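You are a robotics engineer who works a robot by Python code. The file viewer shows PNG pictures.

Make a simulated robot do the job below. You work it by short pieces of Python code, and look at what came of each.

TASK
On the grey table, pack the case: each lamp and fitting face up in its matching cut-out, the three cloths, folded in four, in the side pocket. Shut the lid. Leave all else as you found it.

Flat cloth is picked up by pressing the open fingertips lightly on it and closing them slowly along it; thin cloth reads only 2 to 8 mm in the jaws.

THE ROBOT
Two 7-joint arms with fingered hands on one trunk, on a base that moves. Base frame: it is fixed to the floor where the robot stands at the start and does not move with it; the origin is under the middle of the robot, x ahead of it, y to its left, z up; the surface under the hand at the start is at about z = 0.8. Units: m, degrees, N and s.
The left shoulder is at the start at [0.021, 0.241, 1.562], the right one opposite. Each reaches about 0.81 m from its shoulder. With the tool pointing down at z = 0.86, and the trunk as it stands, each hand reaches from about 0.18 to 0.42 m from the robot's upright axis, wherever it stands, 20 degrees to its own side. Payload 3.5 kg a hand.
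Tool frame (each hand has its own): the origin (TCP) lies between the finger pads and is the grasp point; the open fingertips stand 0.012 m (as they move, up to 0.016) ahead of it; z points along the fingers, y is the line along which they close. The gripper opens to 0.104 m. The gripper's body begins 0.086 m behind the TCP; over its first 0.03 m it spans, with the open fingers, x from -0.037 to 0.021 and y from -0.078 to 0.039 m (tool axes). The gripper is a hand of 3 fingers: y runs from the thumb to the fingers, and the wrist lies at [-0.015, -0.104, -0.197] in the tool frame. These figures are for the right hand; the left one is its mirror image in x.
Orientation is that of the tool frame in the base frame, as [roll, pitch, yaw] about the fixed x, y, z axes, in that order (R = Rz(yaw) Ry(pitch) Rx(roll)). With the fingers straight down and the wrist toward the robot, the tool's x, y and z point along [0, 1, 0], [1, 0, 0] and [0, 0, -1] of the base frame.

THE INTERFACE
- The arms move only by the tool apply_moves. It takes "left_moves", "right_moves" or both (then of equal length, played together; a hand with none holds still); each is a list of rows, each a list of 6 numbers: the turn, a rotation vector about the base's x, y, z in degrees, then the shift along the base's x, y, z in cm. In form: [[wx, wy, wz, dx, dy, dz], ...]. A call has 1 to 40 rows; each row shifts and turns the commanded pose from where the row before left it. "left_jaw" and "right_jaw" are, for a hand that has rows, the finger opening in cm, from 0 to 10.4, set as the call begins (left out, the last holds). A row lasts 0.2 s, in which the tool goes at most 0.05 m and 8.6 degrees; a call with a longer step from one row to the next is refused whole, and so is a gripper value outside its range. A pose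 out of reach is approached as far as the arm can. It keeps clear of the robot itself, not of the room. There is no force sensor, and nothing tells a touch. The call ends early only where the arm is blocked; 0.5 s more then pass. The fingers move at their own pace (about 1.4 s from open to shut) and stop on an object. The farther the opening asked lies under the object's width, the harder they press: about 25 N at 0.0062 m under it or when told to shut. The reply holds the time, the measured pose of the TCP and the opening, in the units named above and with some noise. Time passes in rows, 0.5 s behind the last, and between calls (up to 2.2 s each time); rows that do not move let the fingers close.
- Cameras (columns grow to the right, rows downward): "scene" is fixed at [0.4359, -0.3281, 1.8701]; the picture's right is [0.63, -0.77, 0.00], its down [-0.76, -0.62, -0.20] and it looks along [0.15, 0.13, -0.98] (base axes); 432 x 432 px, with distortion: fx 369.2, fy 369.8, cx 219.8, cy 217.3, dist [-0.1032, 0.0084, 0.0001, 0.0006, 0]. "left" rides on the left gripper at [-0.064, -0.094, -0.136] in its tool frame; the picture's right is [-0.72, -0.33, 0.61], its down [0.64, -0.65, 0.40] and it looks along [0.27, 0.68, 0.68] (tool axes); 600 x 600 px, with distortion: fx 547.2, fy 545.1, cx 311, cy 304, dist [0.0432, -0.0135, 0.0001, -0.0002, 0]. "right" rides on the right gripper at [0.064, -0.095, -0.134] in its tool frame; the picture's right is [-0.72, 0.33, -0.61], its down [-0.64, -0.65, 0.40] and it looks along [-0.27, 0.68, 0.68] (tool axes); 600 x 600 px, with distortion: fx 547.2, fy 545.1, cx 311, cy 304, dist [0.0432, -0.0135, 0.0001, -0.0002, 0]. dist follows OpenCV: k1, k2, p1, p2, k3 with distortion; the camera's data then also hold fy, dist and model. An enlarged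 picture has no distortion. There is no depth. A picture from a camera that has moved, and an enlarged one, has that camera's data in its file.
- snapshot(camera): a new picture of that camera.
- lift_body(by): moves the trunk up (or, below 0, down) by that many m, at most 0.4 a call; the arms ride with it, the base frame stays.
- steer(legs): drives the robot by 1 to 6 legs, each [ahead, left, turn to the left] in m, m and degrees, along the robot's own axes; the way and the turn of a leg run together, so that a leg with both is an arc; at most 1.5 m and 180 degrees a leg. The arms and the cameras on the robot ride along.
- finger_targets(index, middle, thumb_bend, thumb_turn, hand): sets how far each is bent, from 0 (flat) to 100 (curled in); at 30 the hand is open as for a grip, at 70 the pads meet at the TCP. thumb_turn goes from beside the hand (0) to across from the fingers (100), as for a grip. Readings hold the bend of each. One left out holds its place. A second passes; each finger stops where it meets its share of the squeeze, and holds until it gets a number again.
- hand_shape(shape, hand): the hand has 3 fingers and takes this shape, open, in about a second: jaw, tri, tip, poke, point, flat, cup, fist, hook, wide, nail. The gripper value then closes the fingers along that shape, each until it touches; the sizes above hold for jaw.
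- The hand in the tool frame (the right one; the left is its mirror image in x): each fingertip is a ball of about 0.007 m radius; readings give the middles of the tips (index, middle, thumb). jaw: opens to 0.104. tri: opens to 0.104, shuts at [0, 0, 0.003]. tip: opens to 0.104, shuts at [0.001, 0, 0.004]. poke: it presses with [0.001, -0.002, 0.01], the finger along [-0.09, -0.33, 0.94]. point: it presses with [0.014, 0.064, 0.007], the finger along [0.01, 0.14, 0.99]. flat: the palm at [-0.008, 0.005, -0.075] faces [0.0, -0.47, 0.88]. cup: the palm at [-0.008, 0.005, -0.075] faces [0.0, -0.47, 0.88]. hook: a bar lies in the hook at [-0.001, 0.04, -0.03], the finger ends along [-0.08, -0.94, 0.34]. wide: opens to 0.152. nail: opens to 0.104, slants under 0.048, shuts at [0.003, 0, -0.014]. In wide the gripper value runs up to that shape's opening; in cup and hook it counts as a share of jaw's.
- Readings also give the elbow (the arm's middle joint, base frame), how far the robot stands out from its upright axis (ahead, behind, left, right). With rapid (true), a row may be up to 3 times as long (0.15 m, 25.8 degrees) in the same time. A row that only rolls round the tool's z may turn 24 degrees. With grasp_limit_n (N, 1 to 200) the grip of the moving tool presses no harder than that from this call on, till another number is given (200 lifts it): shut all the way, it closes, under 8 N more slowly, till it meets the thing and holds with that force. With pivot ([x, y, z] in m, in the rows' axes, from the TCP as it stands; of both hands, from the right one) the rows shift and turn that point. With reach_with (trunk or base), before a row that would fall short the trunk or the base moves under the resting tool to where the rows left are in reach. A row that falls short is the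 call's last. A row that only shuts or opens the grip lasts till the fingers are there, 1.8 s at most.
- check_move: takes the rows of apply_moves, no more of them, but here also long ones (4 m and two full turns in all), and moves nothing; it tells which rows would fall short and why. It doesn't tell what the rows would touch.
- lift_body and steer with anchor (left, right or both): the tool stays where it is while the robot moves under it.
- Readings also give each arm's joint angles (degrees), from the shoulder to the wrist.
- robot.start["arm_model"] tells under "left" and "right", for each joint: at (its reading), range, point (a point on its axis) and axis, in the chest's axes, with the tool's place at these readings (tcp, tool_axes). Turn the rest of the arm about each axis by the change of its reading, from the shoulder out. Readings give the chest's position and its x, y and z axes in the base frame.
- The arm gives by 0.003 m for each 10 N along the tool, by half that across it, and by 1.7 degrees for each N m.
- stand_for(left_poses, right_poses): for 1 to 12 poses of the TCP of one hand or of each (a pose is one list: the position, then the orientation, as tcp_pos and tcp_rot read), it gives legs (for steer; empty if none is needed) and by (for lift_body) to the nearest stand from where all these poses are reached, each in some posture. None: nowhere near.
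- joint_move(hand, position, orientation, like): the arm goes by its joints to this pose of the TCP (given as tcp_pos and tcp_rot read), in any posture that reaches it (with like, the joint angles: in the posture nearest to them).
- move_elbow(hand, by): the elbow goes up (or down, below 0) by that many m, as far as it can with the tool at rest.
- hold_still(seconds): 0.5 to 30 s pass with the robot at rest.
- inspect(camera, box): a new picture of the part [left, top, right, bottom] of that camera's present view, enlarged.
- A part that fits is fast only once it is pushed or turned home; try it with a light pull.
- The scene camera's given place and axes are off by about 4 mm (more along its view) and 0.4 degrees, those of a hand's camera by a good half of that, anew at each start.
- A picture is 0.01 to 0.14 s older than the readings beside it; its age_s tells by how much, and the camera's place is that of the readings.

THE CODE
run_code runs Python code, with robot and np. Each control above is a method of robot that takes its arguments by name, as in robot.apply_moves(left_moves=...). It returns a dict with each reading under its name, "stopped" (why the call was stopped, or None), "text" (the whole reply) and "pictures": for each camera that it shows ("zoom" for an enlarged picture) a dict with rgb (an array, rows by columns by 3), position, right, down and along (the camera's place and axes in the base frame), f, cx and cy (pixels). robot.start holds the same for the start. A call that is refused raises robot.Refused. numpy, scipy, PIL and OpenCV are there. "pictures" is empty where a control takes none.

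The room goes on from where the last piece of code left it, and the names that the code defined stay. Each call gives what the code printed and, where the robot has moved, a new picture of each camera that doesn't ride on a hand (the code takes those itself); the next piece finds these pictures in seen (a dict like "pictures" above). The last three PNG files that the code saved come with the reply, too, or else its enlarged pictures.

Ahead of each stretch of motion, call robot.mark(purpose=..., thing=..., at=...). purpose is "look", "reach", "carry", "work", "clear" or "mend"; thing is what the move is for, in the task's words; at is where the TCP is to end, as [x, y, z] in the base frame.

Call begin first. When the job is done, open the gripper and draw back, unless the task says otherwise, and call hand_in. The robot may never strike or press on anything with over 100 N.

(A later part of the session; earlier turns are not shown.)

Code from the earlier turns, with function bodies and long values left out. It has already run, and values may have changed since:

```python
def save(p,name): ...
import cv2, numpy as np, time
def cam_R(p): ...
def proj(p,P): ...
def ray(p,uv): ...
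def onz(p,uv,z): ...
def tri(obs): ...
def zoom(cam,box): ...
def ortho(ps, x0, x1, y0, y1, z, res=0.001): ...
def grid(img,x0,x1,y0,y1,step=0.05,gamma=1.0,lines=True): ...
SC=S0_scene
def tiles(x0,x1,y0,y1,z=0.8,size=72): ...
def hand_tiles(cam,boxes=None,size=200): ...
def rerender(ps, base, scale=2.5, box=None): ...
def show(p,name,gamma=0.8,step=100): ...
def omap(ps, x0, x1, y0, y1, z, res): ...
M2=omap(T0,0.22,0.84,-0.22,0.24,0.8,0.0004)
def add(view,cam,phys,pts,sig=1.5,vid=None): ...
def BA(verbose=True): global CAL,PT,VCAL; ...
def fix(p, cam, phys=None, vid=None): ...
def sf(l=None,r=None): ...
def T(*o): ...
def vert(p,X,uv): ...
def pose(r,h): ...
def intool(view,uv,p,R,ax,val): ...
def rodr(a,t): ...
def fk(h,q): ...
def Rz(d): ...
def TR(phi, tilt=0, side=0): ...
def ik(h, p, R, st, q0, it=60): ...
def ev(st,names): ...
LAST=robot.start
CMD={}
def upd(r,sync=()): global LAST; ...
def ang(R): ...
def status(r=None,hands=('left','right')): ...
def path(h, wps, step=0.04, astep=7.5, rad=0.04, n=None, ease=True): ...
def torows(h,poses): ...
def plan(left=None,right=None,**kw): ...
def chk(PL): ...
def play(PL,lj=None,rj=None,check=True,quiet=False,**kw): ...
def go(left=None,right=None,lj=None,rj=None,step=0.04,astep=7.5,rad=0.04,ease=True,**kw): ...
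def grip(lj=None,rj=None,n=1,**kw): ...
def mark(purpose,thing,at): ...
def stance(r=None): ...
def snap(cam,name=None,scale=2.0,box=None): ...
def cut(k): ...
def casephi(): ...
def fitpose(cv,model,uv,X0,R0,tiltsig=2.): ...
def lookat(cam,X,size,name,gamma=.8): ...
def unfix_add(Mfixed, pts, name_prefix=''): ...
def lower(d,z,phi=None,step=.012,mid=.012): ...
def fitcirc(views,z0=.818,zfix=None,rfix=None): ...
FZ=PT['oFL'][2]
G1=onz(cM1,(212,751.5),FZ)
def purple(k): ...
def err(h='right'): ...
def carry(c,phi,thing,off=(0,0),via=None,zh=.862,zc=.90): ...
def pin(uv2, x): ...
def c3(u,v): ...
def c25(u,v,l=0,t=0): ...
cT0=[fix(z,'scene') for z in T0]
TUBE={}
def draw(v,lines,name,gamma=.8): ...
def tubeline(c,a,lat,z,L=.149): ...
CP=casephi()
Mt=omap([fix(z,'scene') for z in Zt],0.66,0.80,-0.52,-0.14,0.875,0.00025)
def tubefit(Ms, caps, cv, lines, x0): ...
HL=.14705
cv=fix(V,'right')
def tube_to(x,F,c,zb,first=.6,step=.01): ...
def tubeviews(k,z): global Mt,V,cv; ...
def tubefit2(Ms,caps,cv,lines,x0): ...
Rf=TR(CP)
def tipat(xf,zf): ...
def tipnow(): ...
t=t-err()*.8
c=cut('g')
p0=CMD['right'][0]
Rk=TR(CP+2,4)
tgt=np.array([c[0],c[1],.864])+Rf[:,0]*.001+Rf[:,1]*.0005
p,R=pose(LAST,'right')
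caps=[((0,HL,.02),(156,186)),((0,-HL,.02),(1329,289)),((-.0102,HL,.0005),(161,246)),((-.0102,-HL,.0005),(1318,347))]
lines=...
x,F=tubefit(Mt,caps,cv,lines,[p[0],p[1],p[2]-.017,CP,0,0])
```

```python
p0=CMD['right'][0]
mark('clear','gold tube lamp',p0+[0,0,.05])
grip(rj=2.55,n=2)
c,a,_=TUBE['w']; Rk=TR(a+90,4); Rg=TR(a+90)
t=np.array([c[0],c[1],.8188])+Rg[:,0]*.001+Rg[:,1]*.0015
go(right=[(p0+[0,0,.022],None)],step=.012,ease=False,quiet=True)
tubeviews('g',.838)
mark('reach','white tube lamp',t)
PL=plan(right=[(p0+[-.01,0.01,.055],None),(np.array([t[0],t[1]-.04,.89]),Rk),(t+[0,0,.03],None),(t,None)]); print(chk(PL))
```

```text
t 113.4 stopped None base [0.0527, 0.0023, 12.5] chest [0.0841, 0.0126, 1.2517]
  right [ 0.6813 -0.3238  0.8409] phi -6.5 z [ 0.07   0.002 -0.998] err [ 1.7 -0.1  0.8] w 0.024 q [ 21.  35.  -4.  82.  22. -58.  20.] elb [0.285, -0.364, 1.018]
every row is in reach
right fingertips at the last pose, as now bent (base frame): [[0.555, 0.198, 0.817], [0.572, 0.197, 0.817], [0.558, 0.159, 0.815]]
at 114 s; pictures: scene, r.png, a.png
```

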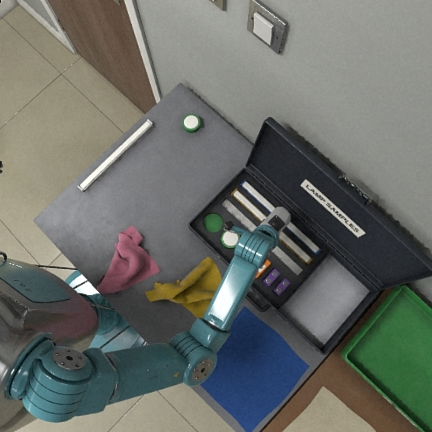

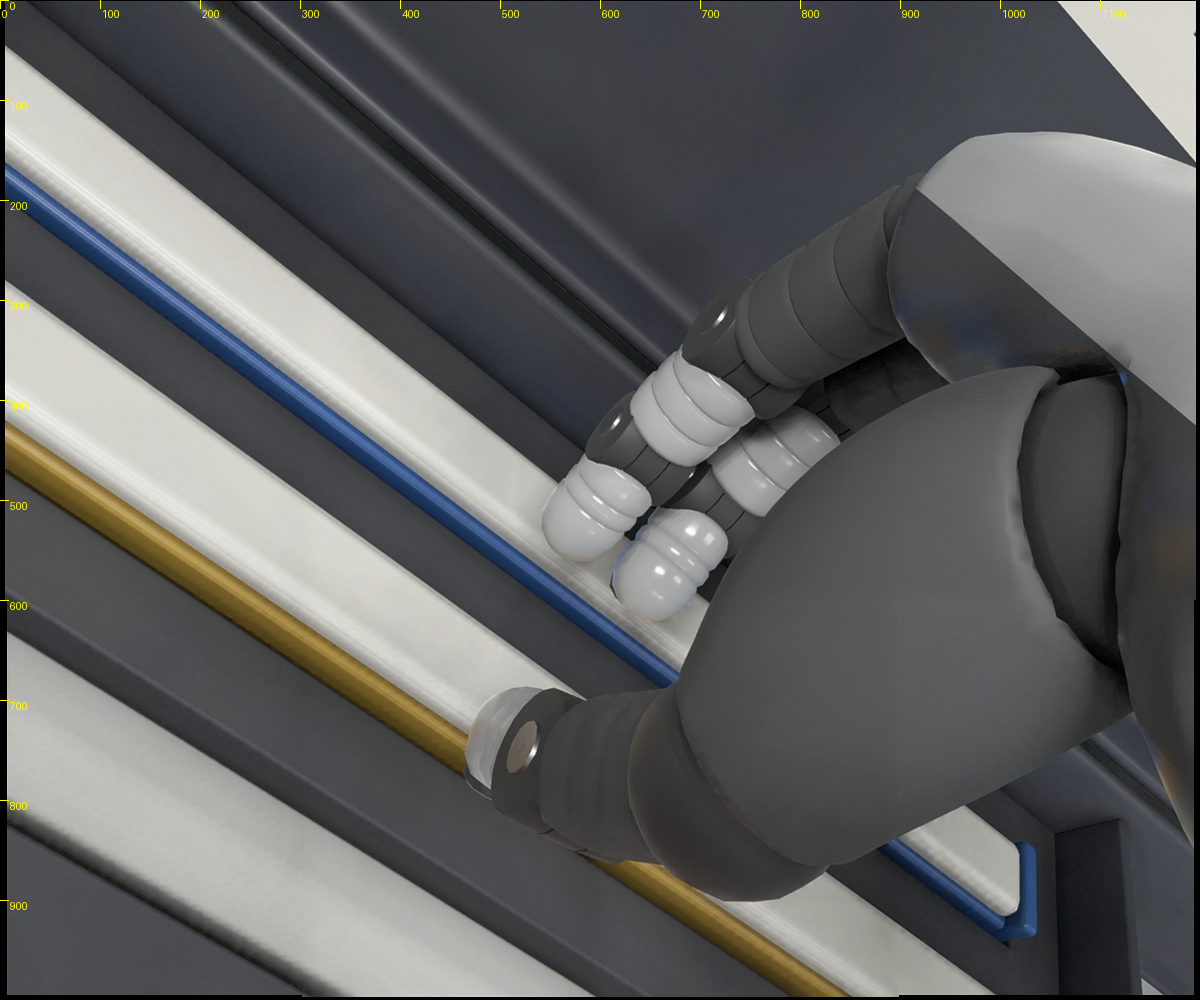

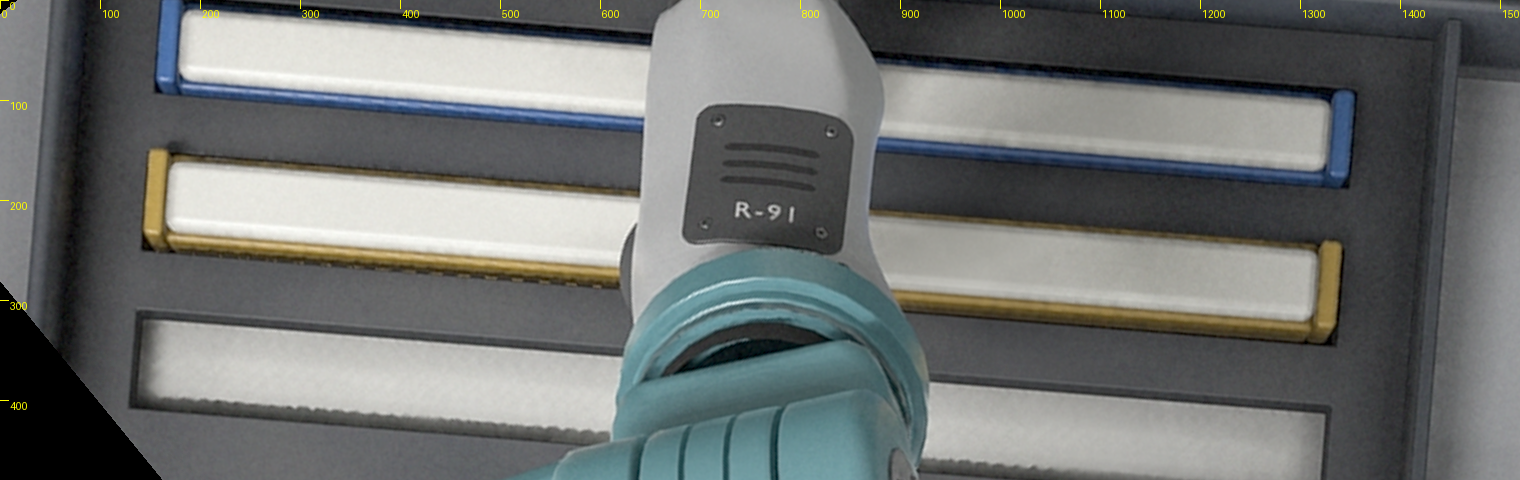

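```python
go(right=[(p0+[-.01,0.01,.055],None),(np.array([t[0],t[1]-.04,.89]),Rk),(t+[0,0,.03],None)],rj=3.3)
V=snap('right','r.png',1.5,[0,0,600,600])
```

```text
t 118.1 stopped None base [0.0527, 0.0023, 12.5] chest [0.0841, 0.0125, 1.2517]
  right [0.56   0.1787 0.8499] phi 85.7 z [ 0.005  0.073 -0.997] err [ 1.4 -0.6  1.1] w 0.0333 q [ 51.  -2. -44.  56.  56. -60. -44.] elb [0.371, -0.141, 1.053]
at 118 s; pictures: scene, r.png
```

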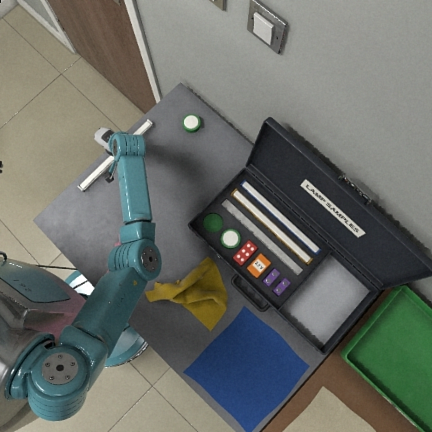

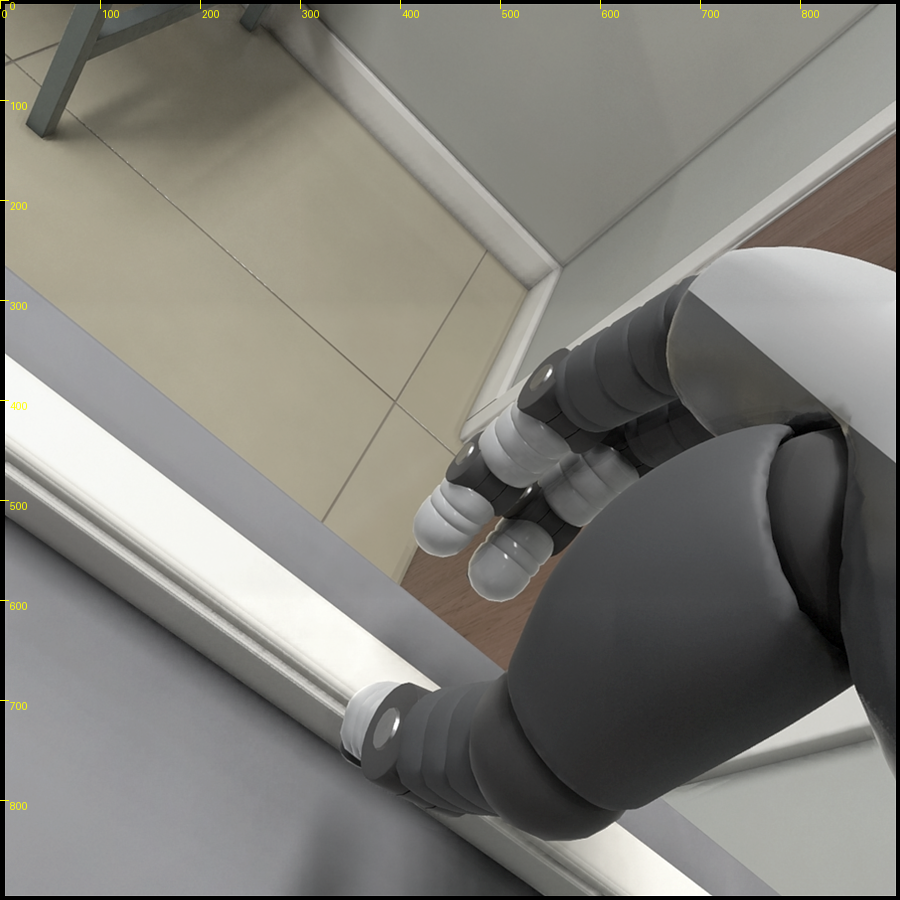

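```python
t=t-err()*.8; t[2]=.8178
go(right=[(t+[0,0,.015],None),(t,None)],step=.015)
grip(rj=0,grasp_limit_n=12); print(LAST['right_fingertips'])
assert .014<LAST['right_grip_width']<.023
c=cut('w'); p0=CMD['right'][0]; Rk=TR(CP,4)
tgt=np.array([c[0],c[1],.860])+Rf[:,0]*.0015-Rf[:,1]*.0005
mark('carry','white tube lamp',[tgt[0],tgt[1],.84])
go(right=[(p0+[0,-.005,.07],None),([.59,-.20,.895],TR(CP+8,4)),(np.array([tgt[0],tgt[1],.888]),Rk),(tgt,None)],step=.035,astep=6.5)
print(LAST['right_fingertips'])
tubeviews('w',.863)
```

```text
t 119.3 stopped None base [0.0527, 0.0023, 12.5] chest [0.0841, 0.0125, 1.2522]
  right [0.559  0.1796 0.8183] phi 85.6 z [ 0.006  0.073 -0.997] err [ 1.4 -0.3  0.5] w 0.0333 q [ 52.  -2. -50.  49.  62. -53. -47.] elb [0.374, -0.138, 1.057]
t 120.5 stopped None base [0.0527, 0.0023, 12.5] chest [0.0841, 0.0125, 1.2522]
  right [0.5586 0.1796 0.8181] phi 85.6 z [ 0.004  0.073 -0.997] err [ 1.  -0.3  0.3] w 0.0208 q [ 52.  -2. -50.  49.  62. -53. -47.] elb [0.374, -0.138, 1.057]
[[0.0056, 0.0162, 0.0035], [-0.0101, 0.0156, 0.004], [-0.0003, -0.0178, 0.0028]]
t 125.1 stopped None base [0.0527, 0.0023, 12.5] chest [0.0839, 0.0125, 1.2528]
  right [ 0.643  -0.3219  0.8609] phi -4.8 z [ 0.075 -0.008 -0.997] err [ 2.1 -0.9  0.9] w 0.0195 q [ 14.  47. -11.  95.  26. -58.  34.] elb [0.259, -0.419, 1.049]
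[[0.0066, 0.0153, 0.0037], [-0.0106, 0.0145, 0.0022], [-0.0011, -0.0165, 0.0022]]
at 125 s; pictures: scene, r.png, a.png
```

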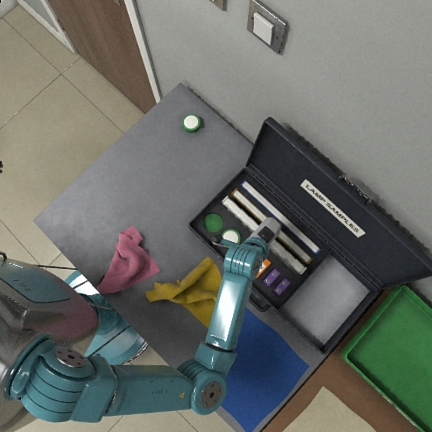

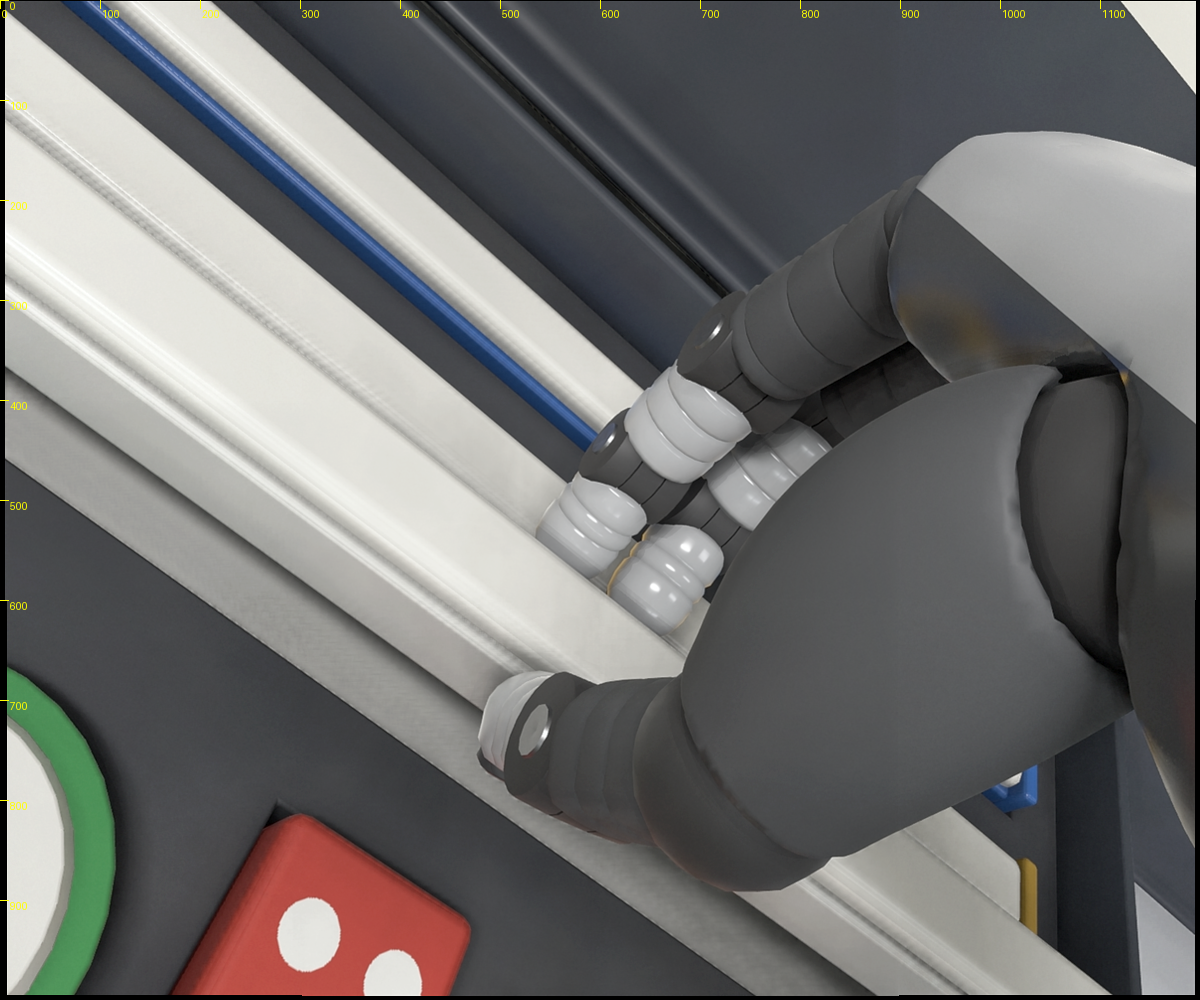

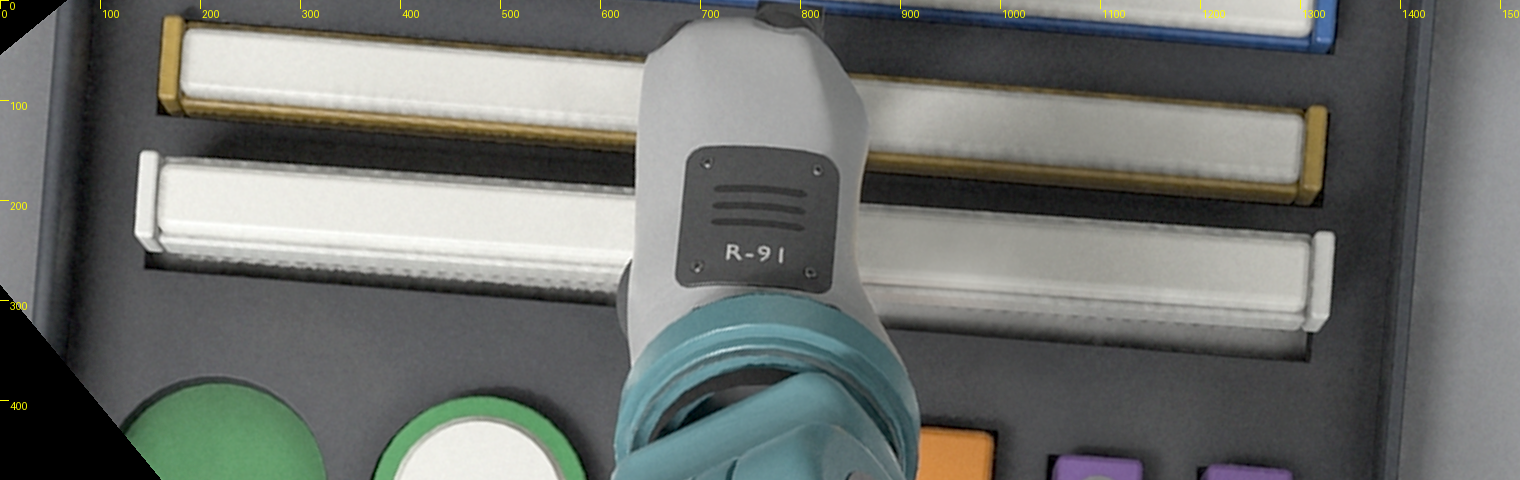

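```python
p,R=pose(LAST,'right')
caps=[((0,HL,.02),(146.5,194)),((0,-HL,.02),(1323,275)),((-.0102,HL,.0005),(153,251)),((-.0102,-HL,.0005),(1312,331))]
lines=[((.008,.019),[(5,118),(535,535),(1111,992)]),((-.0098,0),[(5,366),(482,711),(877,994)])]
x,F=tubefit(Mt,caps,cv,lines,[p[0],p[1],p[2]-.017,CP,0,0]); print(p,cut('w'))
assert abs(x[4])<4
tube_to(x,F,cut('w'),.830)
tubeviews('w',.850)
```

```text
bottom centre [ 0.6417 -0.3237  0.8443] yaw -4.06 pitch(left up) -0.68 roll 1.41 res 0.8
[ 0.643  -0.3219  0.8609] [ 0.6413 -0.3225  0.8276]
t 125.8 stopped None base [0.0527, 0.0023, 12.5] chest [0.084, 0.0125, 1.2528]
  right [ 0.6424 -0.3207  0.8468] phi -5.4 z [ 0.076  0.003 -0.997] err [ 1.9 -0.7  1.1] w 0.0195 q [ 13.  46. -11.  93.  25. -56.  34.] elb [0.2571, -0.414, 1.044]
wanted [ -0.4345   0.9876 -14.3277] got [ -0.6   1.2 -14.1]
at 126 s; pictures: scene, r.png, a.png
```

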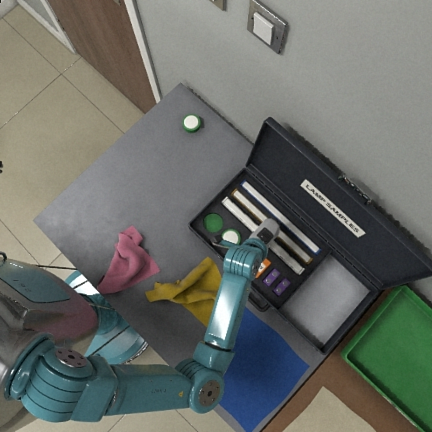

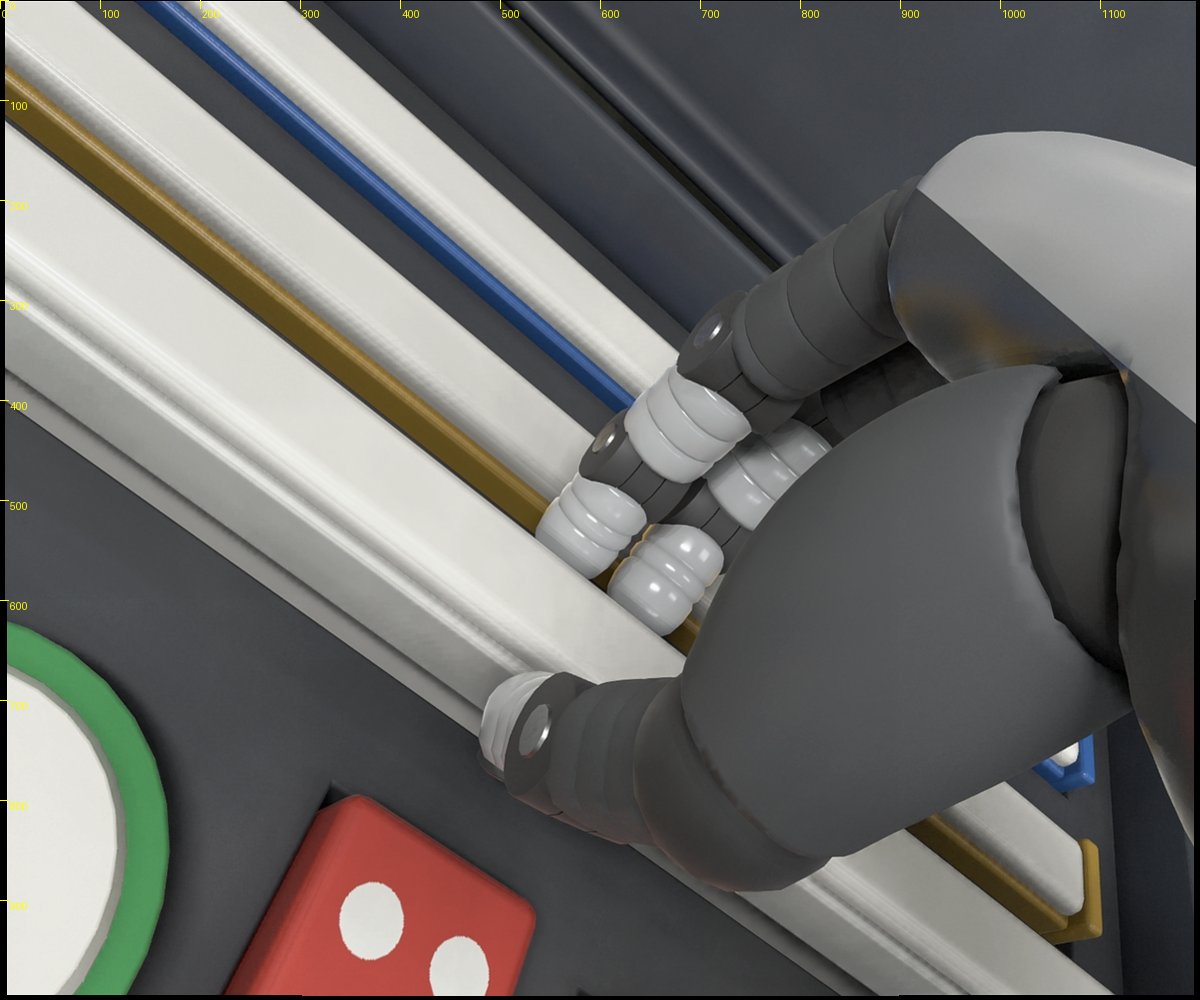

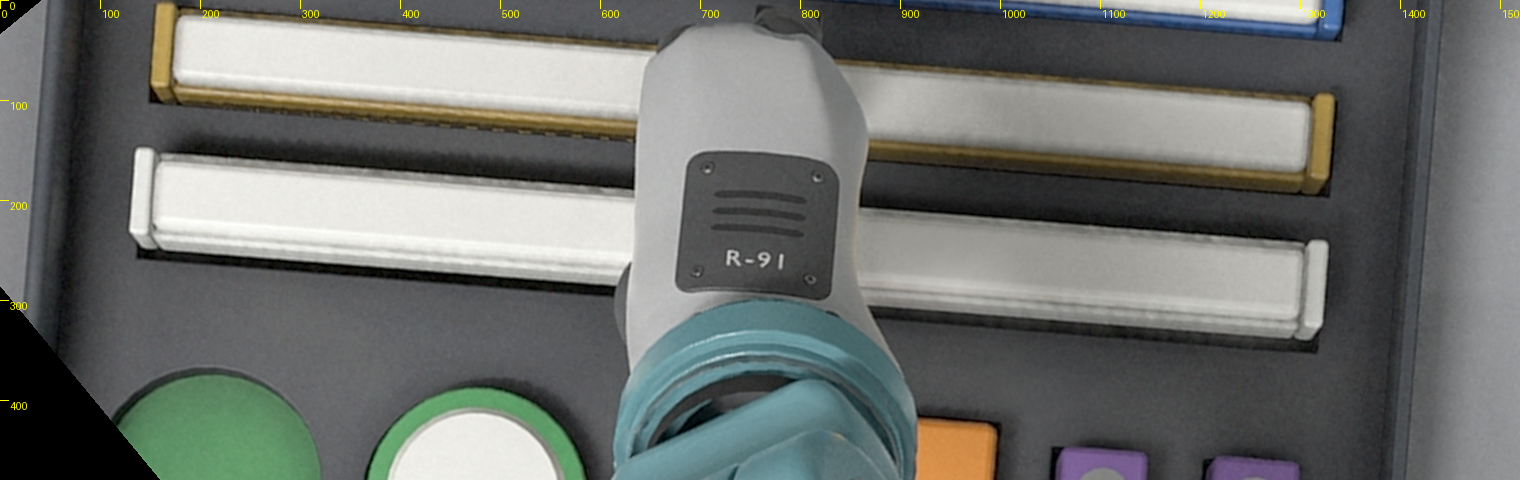

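```python
t=lower([-.0005,-.0001],CMD['right'][0][2]-.0062,step=.003,mid=.005)
assert pose(LAST,'right')[0][2]-CMD['right'][0][2]<.0022
p0=CMD['right'][0]
mark('clear','white tube lamp',p0+[0,0,.05])
grip(rj=2.55,n=2)
go(right=[(p0+[0,0,.055],None)],step=.02)
tubeviews('w',.838)
sf(r=[[.787,.066,.82,180,0,115],[.584,-.189,.84,180,0,100]])
```

```text
t 126.8 stopped None base [0.0527, 0.0023, 12.5] chest [0.084, 0.0125, 1.2528]
  right [ 0.6422 -0.3212  0.8411] phi -5.4 z [ 0.077  0.003 -0.997] err [ 2.2 -1.1  1.6] w 0.0195 q [ 13.  46. -11.  93.  25. -55.  34.] elb [0.256, -0.413, 1.042]
moved [-0.2 -0.5 -5.7]
t 128.2 stopped None base [0.0527, 0.0023, 12.5] chest [0.0839, 0.0125, 1.2528]
  right [ 0.6422 -0.3212  0.841 ] phi -5.4 z [ 0.077  0.003 -0.997] err [ 2.2 -1.1  1.5] w 0.0253 q [ 13.  46. -11.  93.  25. -55.  34.] elb [0.256, -0.413, 1.042]
t 129.3 stopped None base [0.0527, 0.0023, 12.5] chest [0.0839, 0.0125, 1.2528]
  right [ 0.6416 -0.3212  0.8956] phi -5.4 z [ 0.077  0.003 -0.997] err [ 1.6 -1.1  1.1] w 0.0259 q [ 14.  50.  -9. 100.  29. -63.  35.] elb [0.261, -0.427, 1.059]
legs: [[0.0, 0.0, 30.0]]
by: -0.1
at 129 s; pictures: scene, r.png, a.png
```

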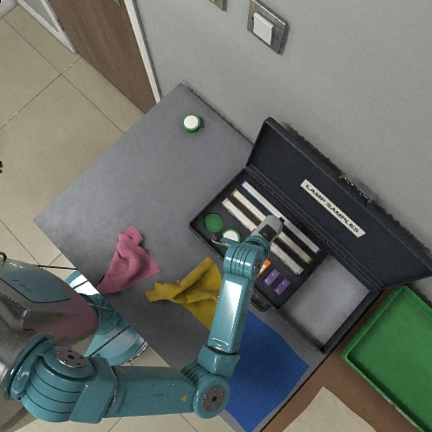

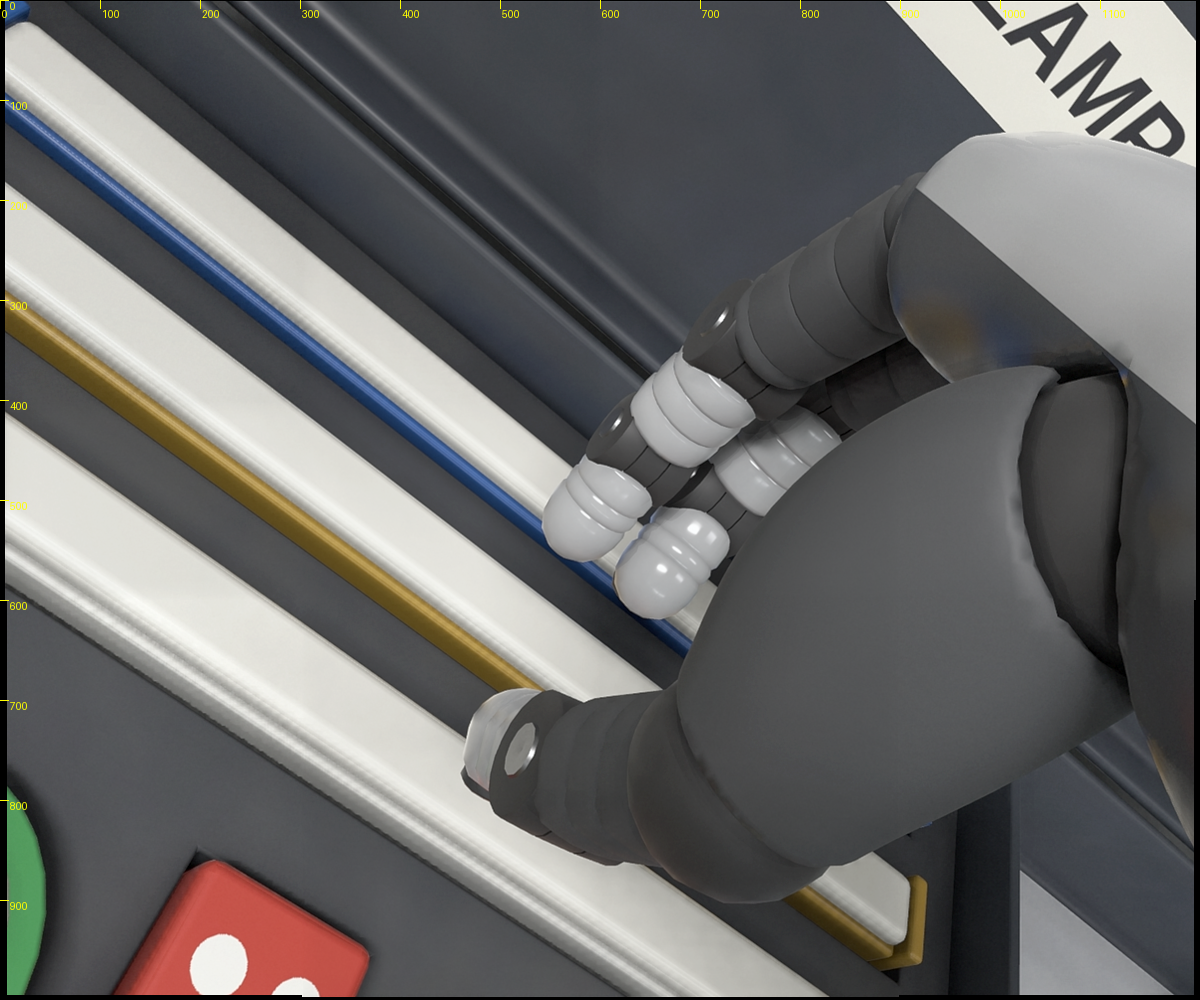

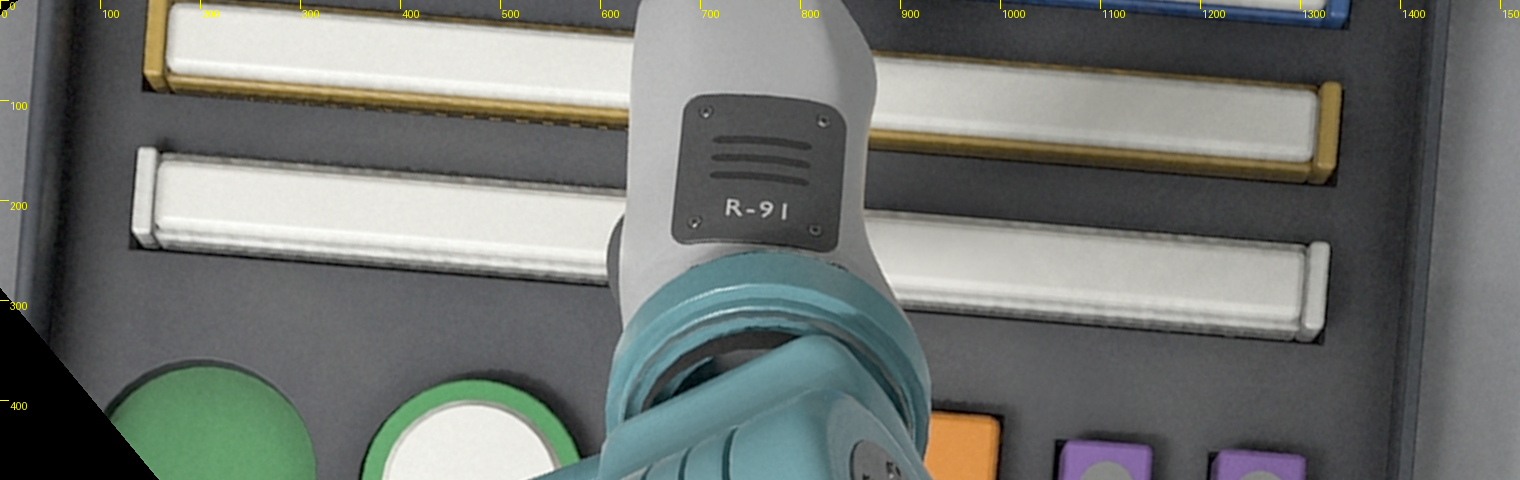

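```python
cM2=fix(M2,'scene',SC); kc=onz(cM2,(417,143),0.8235); print(kc,PT['P1'])
mark('reach','round lamp',[kc[0],kc[1],.819])
go(right=[([.66,-.16,.895],TR(2))],rj=6.9)
r=upd(robot.steer(legs=[[0,0,20]]),('left','right')); status()
PL=plan(right=[([kc[0],kc[1],.875],TR(22)),([kc[0],kc[1],.818],None)]); print(chk(PL))
```

```text
[0.7858 0.0651 0.8235] [0.787  0.0664 0.8203]
t 131.0 stopped None base [0.0527, 0.0023, 12.5] chest [0.0838, 0.0126, 1.2528]
  right [ 0.6617 -0.1604  0.8962] phi 1.5 z [ 0.005 -0.002 -1.   ] err [ 1.7 -0.4  1.2] w 0.0672 q [ 34.  31. -25.  95.  19. -77.  35.] elb [0.33, -0.33, 1.031]
t 132.6 stopped None base [0.0525, 0.01, 32.3] chest [0.0797, 0.0231, 1.2528]
  left [0.1257 0.4423 0.9496] phi -29.9 z [-0.  0. -1.] err [0. 0. 0.] w 0.1037 q [ 23. 104. -50. 130. 115. -28. -55.] elb [-0.189, 0.491, 1.303]
  right [0.682  0.0579 0.8961] phi 21.5 z [ 0.005  0.002 -1.   ] err [0. 0. 0.] w 0.0672 q [ 34.  31. -25.  95.  19. -77.  35.] elb [0.428, -0.214, 1.031]
every row is in reach
right fingertips at the last pose, as now bent (base frame): [[0.822, 0.086, 0.814], [0.828, 0.071, 0.814], [0.747, 0.05, 0.815]]
at 133 s; pictures: scene
```

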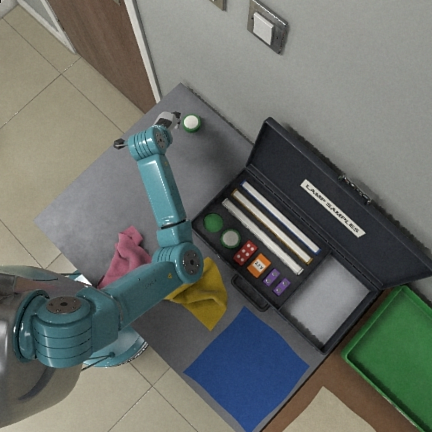

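```python
KPHI=24
go(right=[([kc[0]-.01,kc[1],.875],TR(KPHI)),([kc[0],kc[1],.852],None)])
V=snap('right','r.png',2,[50,150,550,600])
```

```text
t 133.9 stopped None base [0.0525, 0.01, 32.3] chest [0.0794, 0.0233, 1.2528]
  right [0.7856 0.0653 0.8522] phi 23.8 z [ 0.     0.004 -1.   ] err [-0.2  0.2  0.2] w 0.0672 q [ 50.  24. -27.  54.  25. -55.  17.] elb [0.466, -0.149, 1.068]
at 134 s; pictures: scene, r.png
```

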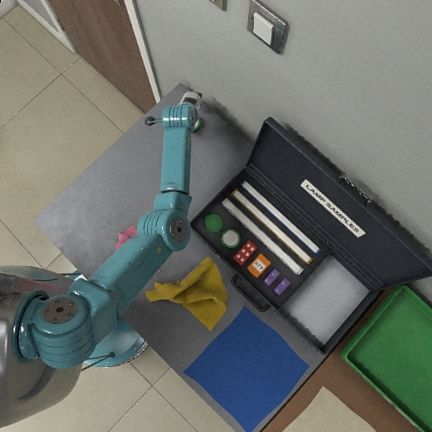

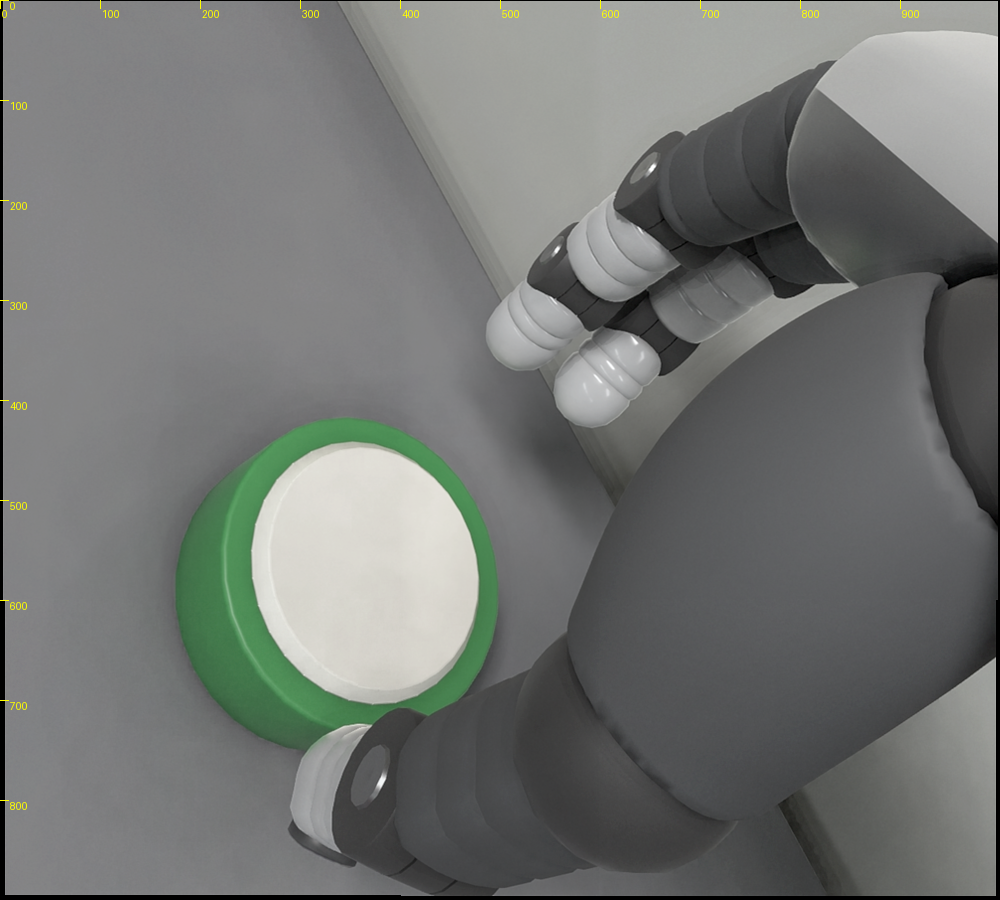

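```python
cv=fix(V,'right')
uh=[(345,418),(400,428),(450,468),(485,530),(498,600),(480,670),(223,550),(232,490),(262,452),(300,428),(236,630),(280,695)]
us=[(348,143),(418,213),(487,143),(418,73),(369,94),(369,192),(467,192),(467,94)]
x,e=fitcirc([(cv,uh),(cM2,[(u+1,v+1) for u,v in us])]); print(x,e)
x,e=fitcirc([(cv,uh)],zfix=.819); print(x,e)
Rk=TR(KPHI); t=np.array([x[0],x[1],.8185])+Rk[:,0]*0.0015+Rk[:,1]*0.0015-err()*.8
go(right=[(t+[0,0,.015],None),(t,None)],step=.015)
OZ=.819-pose(LAST,'right')[0][2]
grip(rj=0); print(LAST['right_fingertips'])
assert .043<LAST['right_grip_width']<.056
V=carry(G1,8,'round lamp',(-.0015,-.002),via=[([.62,-.06,.90],TR(14))])
```

```text
[0.7869 0.066  0.8198 0.0277] 0.740911279632897
[0.7876 0.0661 0.819  0.0279] 0.6321699212319433
t 135.1 stopped None base [0.0525, 0.01, 32.3] chest [0.0794, 0.0234, 1.2528]
  right [0.7881 0.0687 0.8186] phi 23.8 z [ 0.002  0.005 -1.   ] err [-0.4  0.8  0.1] w 0.0672 q [ 51.  21. -27.  44.  25. -48.  15.] elb [0.464, -0.1311, 1.068]
t 136.9 stopped None base [0.0525, 0.01, 32.3] chest [0.0795, 0.0233, 1.2528]
  right [0.788  0.0682 0.8183] phi 23.7 z [ 0.002  0.003 -1.   ] err [-0.5  0.3 -0.2] w 0.0477 q [ 51.  21. -27.  44.  25. -48.  15.] elb [0.464, -0.132, 1.068]
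[[0.0059, 0.0309, 0.0037], [-0.0111, 0.0311, 0.0035], [0.0001, -0.0327, 0.0027]]
t 139.9 stopped None base [0.0525, 0.01, 32.3] chest [0.0794, 0.0233, 1.2534]
  right [ 0.585  -0.1863  0.8615] phi 8.3 z [ 0.  0. -1.] err [ 0.3  0.7 -0.5] w 0.0474 q [-28.  50.  15. 123.  24. -63.  47.] elb [0.283, -0.41, 1.077]
[[0.006, 0.0308, 0.004], [-0.0111, 0.0311, 0.0035], [-0.0017, -0.0329, 0.0037]]
at 140 s; pictures: scene, r.png
```

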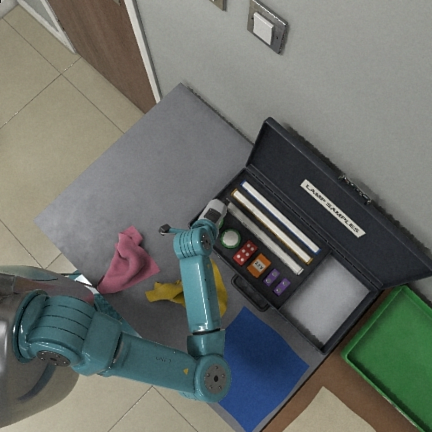

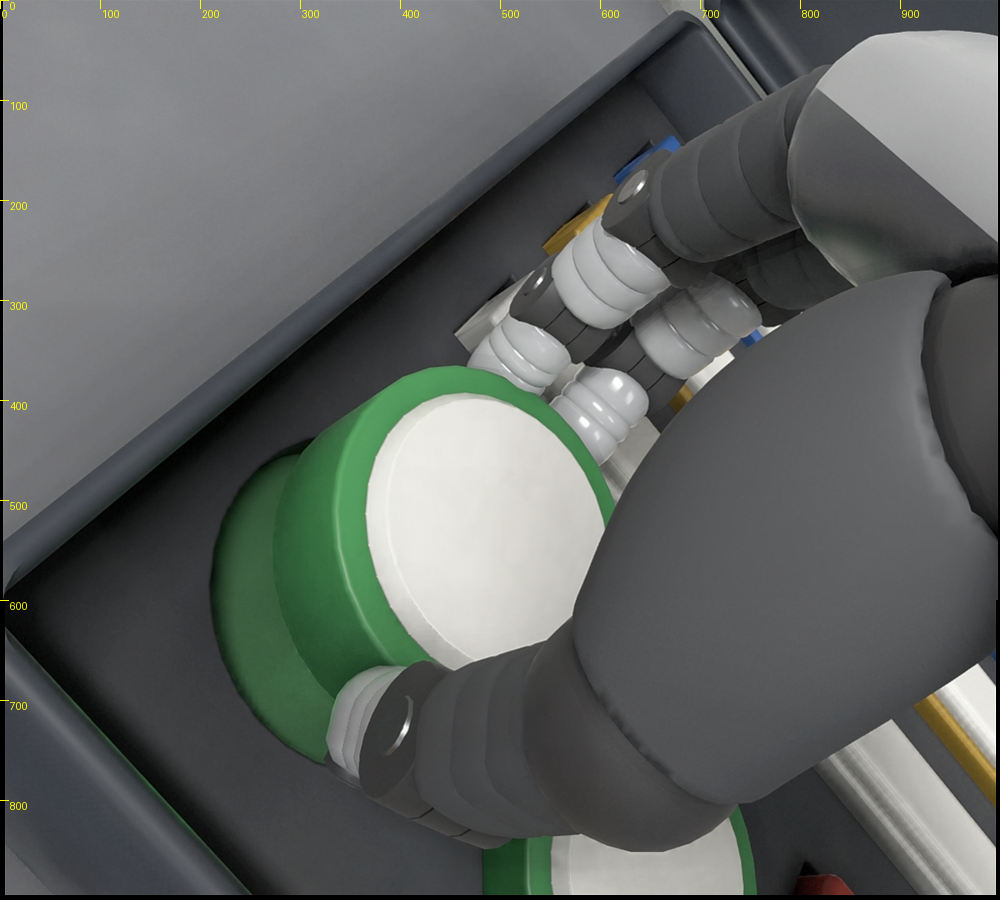

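```python
cv=fix(V,'right'); p,R=pose(LAST,'right')
xc,e=fitcirc([(cv,[(209,590),(219,520),(250,470),(285,447),(310,438),(218,650),(250,710),(290,748),(325,766)])],FZ,zfix=FZ,rfix=.0292); print(xc,e,G1)
xr,e=fitcirc([(cv,[(450,365),(505,378),(560,415),(600,478),(335,520),(343,450),(372,398),(408,374),(347,580),(378,640)])],p[2],zfix=p[2]+OZ); print(xr,e)
xb,e=fitcirc([(cv,[(273,550),(279,500),(298,458),(280,610),(305,665),(330,695)])],p[2],zfix=p[2]-.0165,rfix=.0277); print(xb,e)
print(p,np.array(LAST['right_fingertips'])@R.T+p)
```

```text
[ 0.5837 -0.1883  0.8274  0.0292] 0.3491338589970173 [ 0.5839 -0.1892  0.8274]
[ 0.5863 -0.1883  0.8619  0.0274] 0.35071483331022835
[ 0.5848 -0.1885  0.845   0.0277] 0.17323556048122815
[ 0.585  -0.1863  0.8615] [[ 0.6146 -0.1759  0.8575]
 [ 0.6174 -0.1928  0.858 ]
 [ 0.5527 -0.1927  0.8578]]
at 140 s; pictures: none, as the robot has not moved
```

```python
t=lower([-.0014,0],0.8405)
mark('clear','round lamp',t+[0,0,.06])
grip(rj=6.1,n=2)
V=snap('right','r.png',1.5,[50,150,550,600])
go(right=[(t+[0,0,.06],None)],step=.025)
V=snap('right','r2.png',1.5,[0,0,600,600])
Mc=omap(cT0,0.18,0.52,-0.41,0.06,0.805,0.0003); show(Mc,'a.png',.7)
```

```text
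t 140.7 stopped None base [0.0525, 0.01, 32.3] chest [0.0794, 0.0232, 1.2534]
  right [ 0.5834 -0.1863  0.8403] phi 8.3 z [ 0.  0. -1.] err [ 0.1  0.7 -0.2] w 0.0474 q [-27.  48.  12. 121.  21. -60.  46.] elb [0.278, -0.405, 1.068]
moved [ -1.6   0.  -21.2]
t 142.1 stopped None base [0.0525, 0.01, 32.3] chest [0.0793, 0.0232, 1.2534]
  right [ 0.5833 -0.1862  0.8407] phi 8.3 z [ 0.  0. -1.] err [-0.   0.8  0.2] w 0.0608 q [-27.  48.  12. 121.  21. -60.  46.] elb [0.278, -0.405, 1.069]
t 143.3 stopped None base [0.0525, 0.01, 32.3] chest [0.0795, 0.0234, 1.2523]
  right [ 0.583  -0.1862  0.901 ] phi 8.3 z [ 0.002  0.    -1.   ] err [-0.3  0.8  0.5] w 0.0608 q [-30.  53.  22. 129.  28. -68.  47.] elb [0.289, -0.42, 1.092]
at 143 s; pictures: scene, r.png, r2.png, a.png
```

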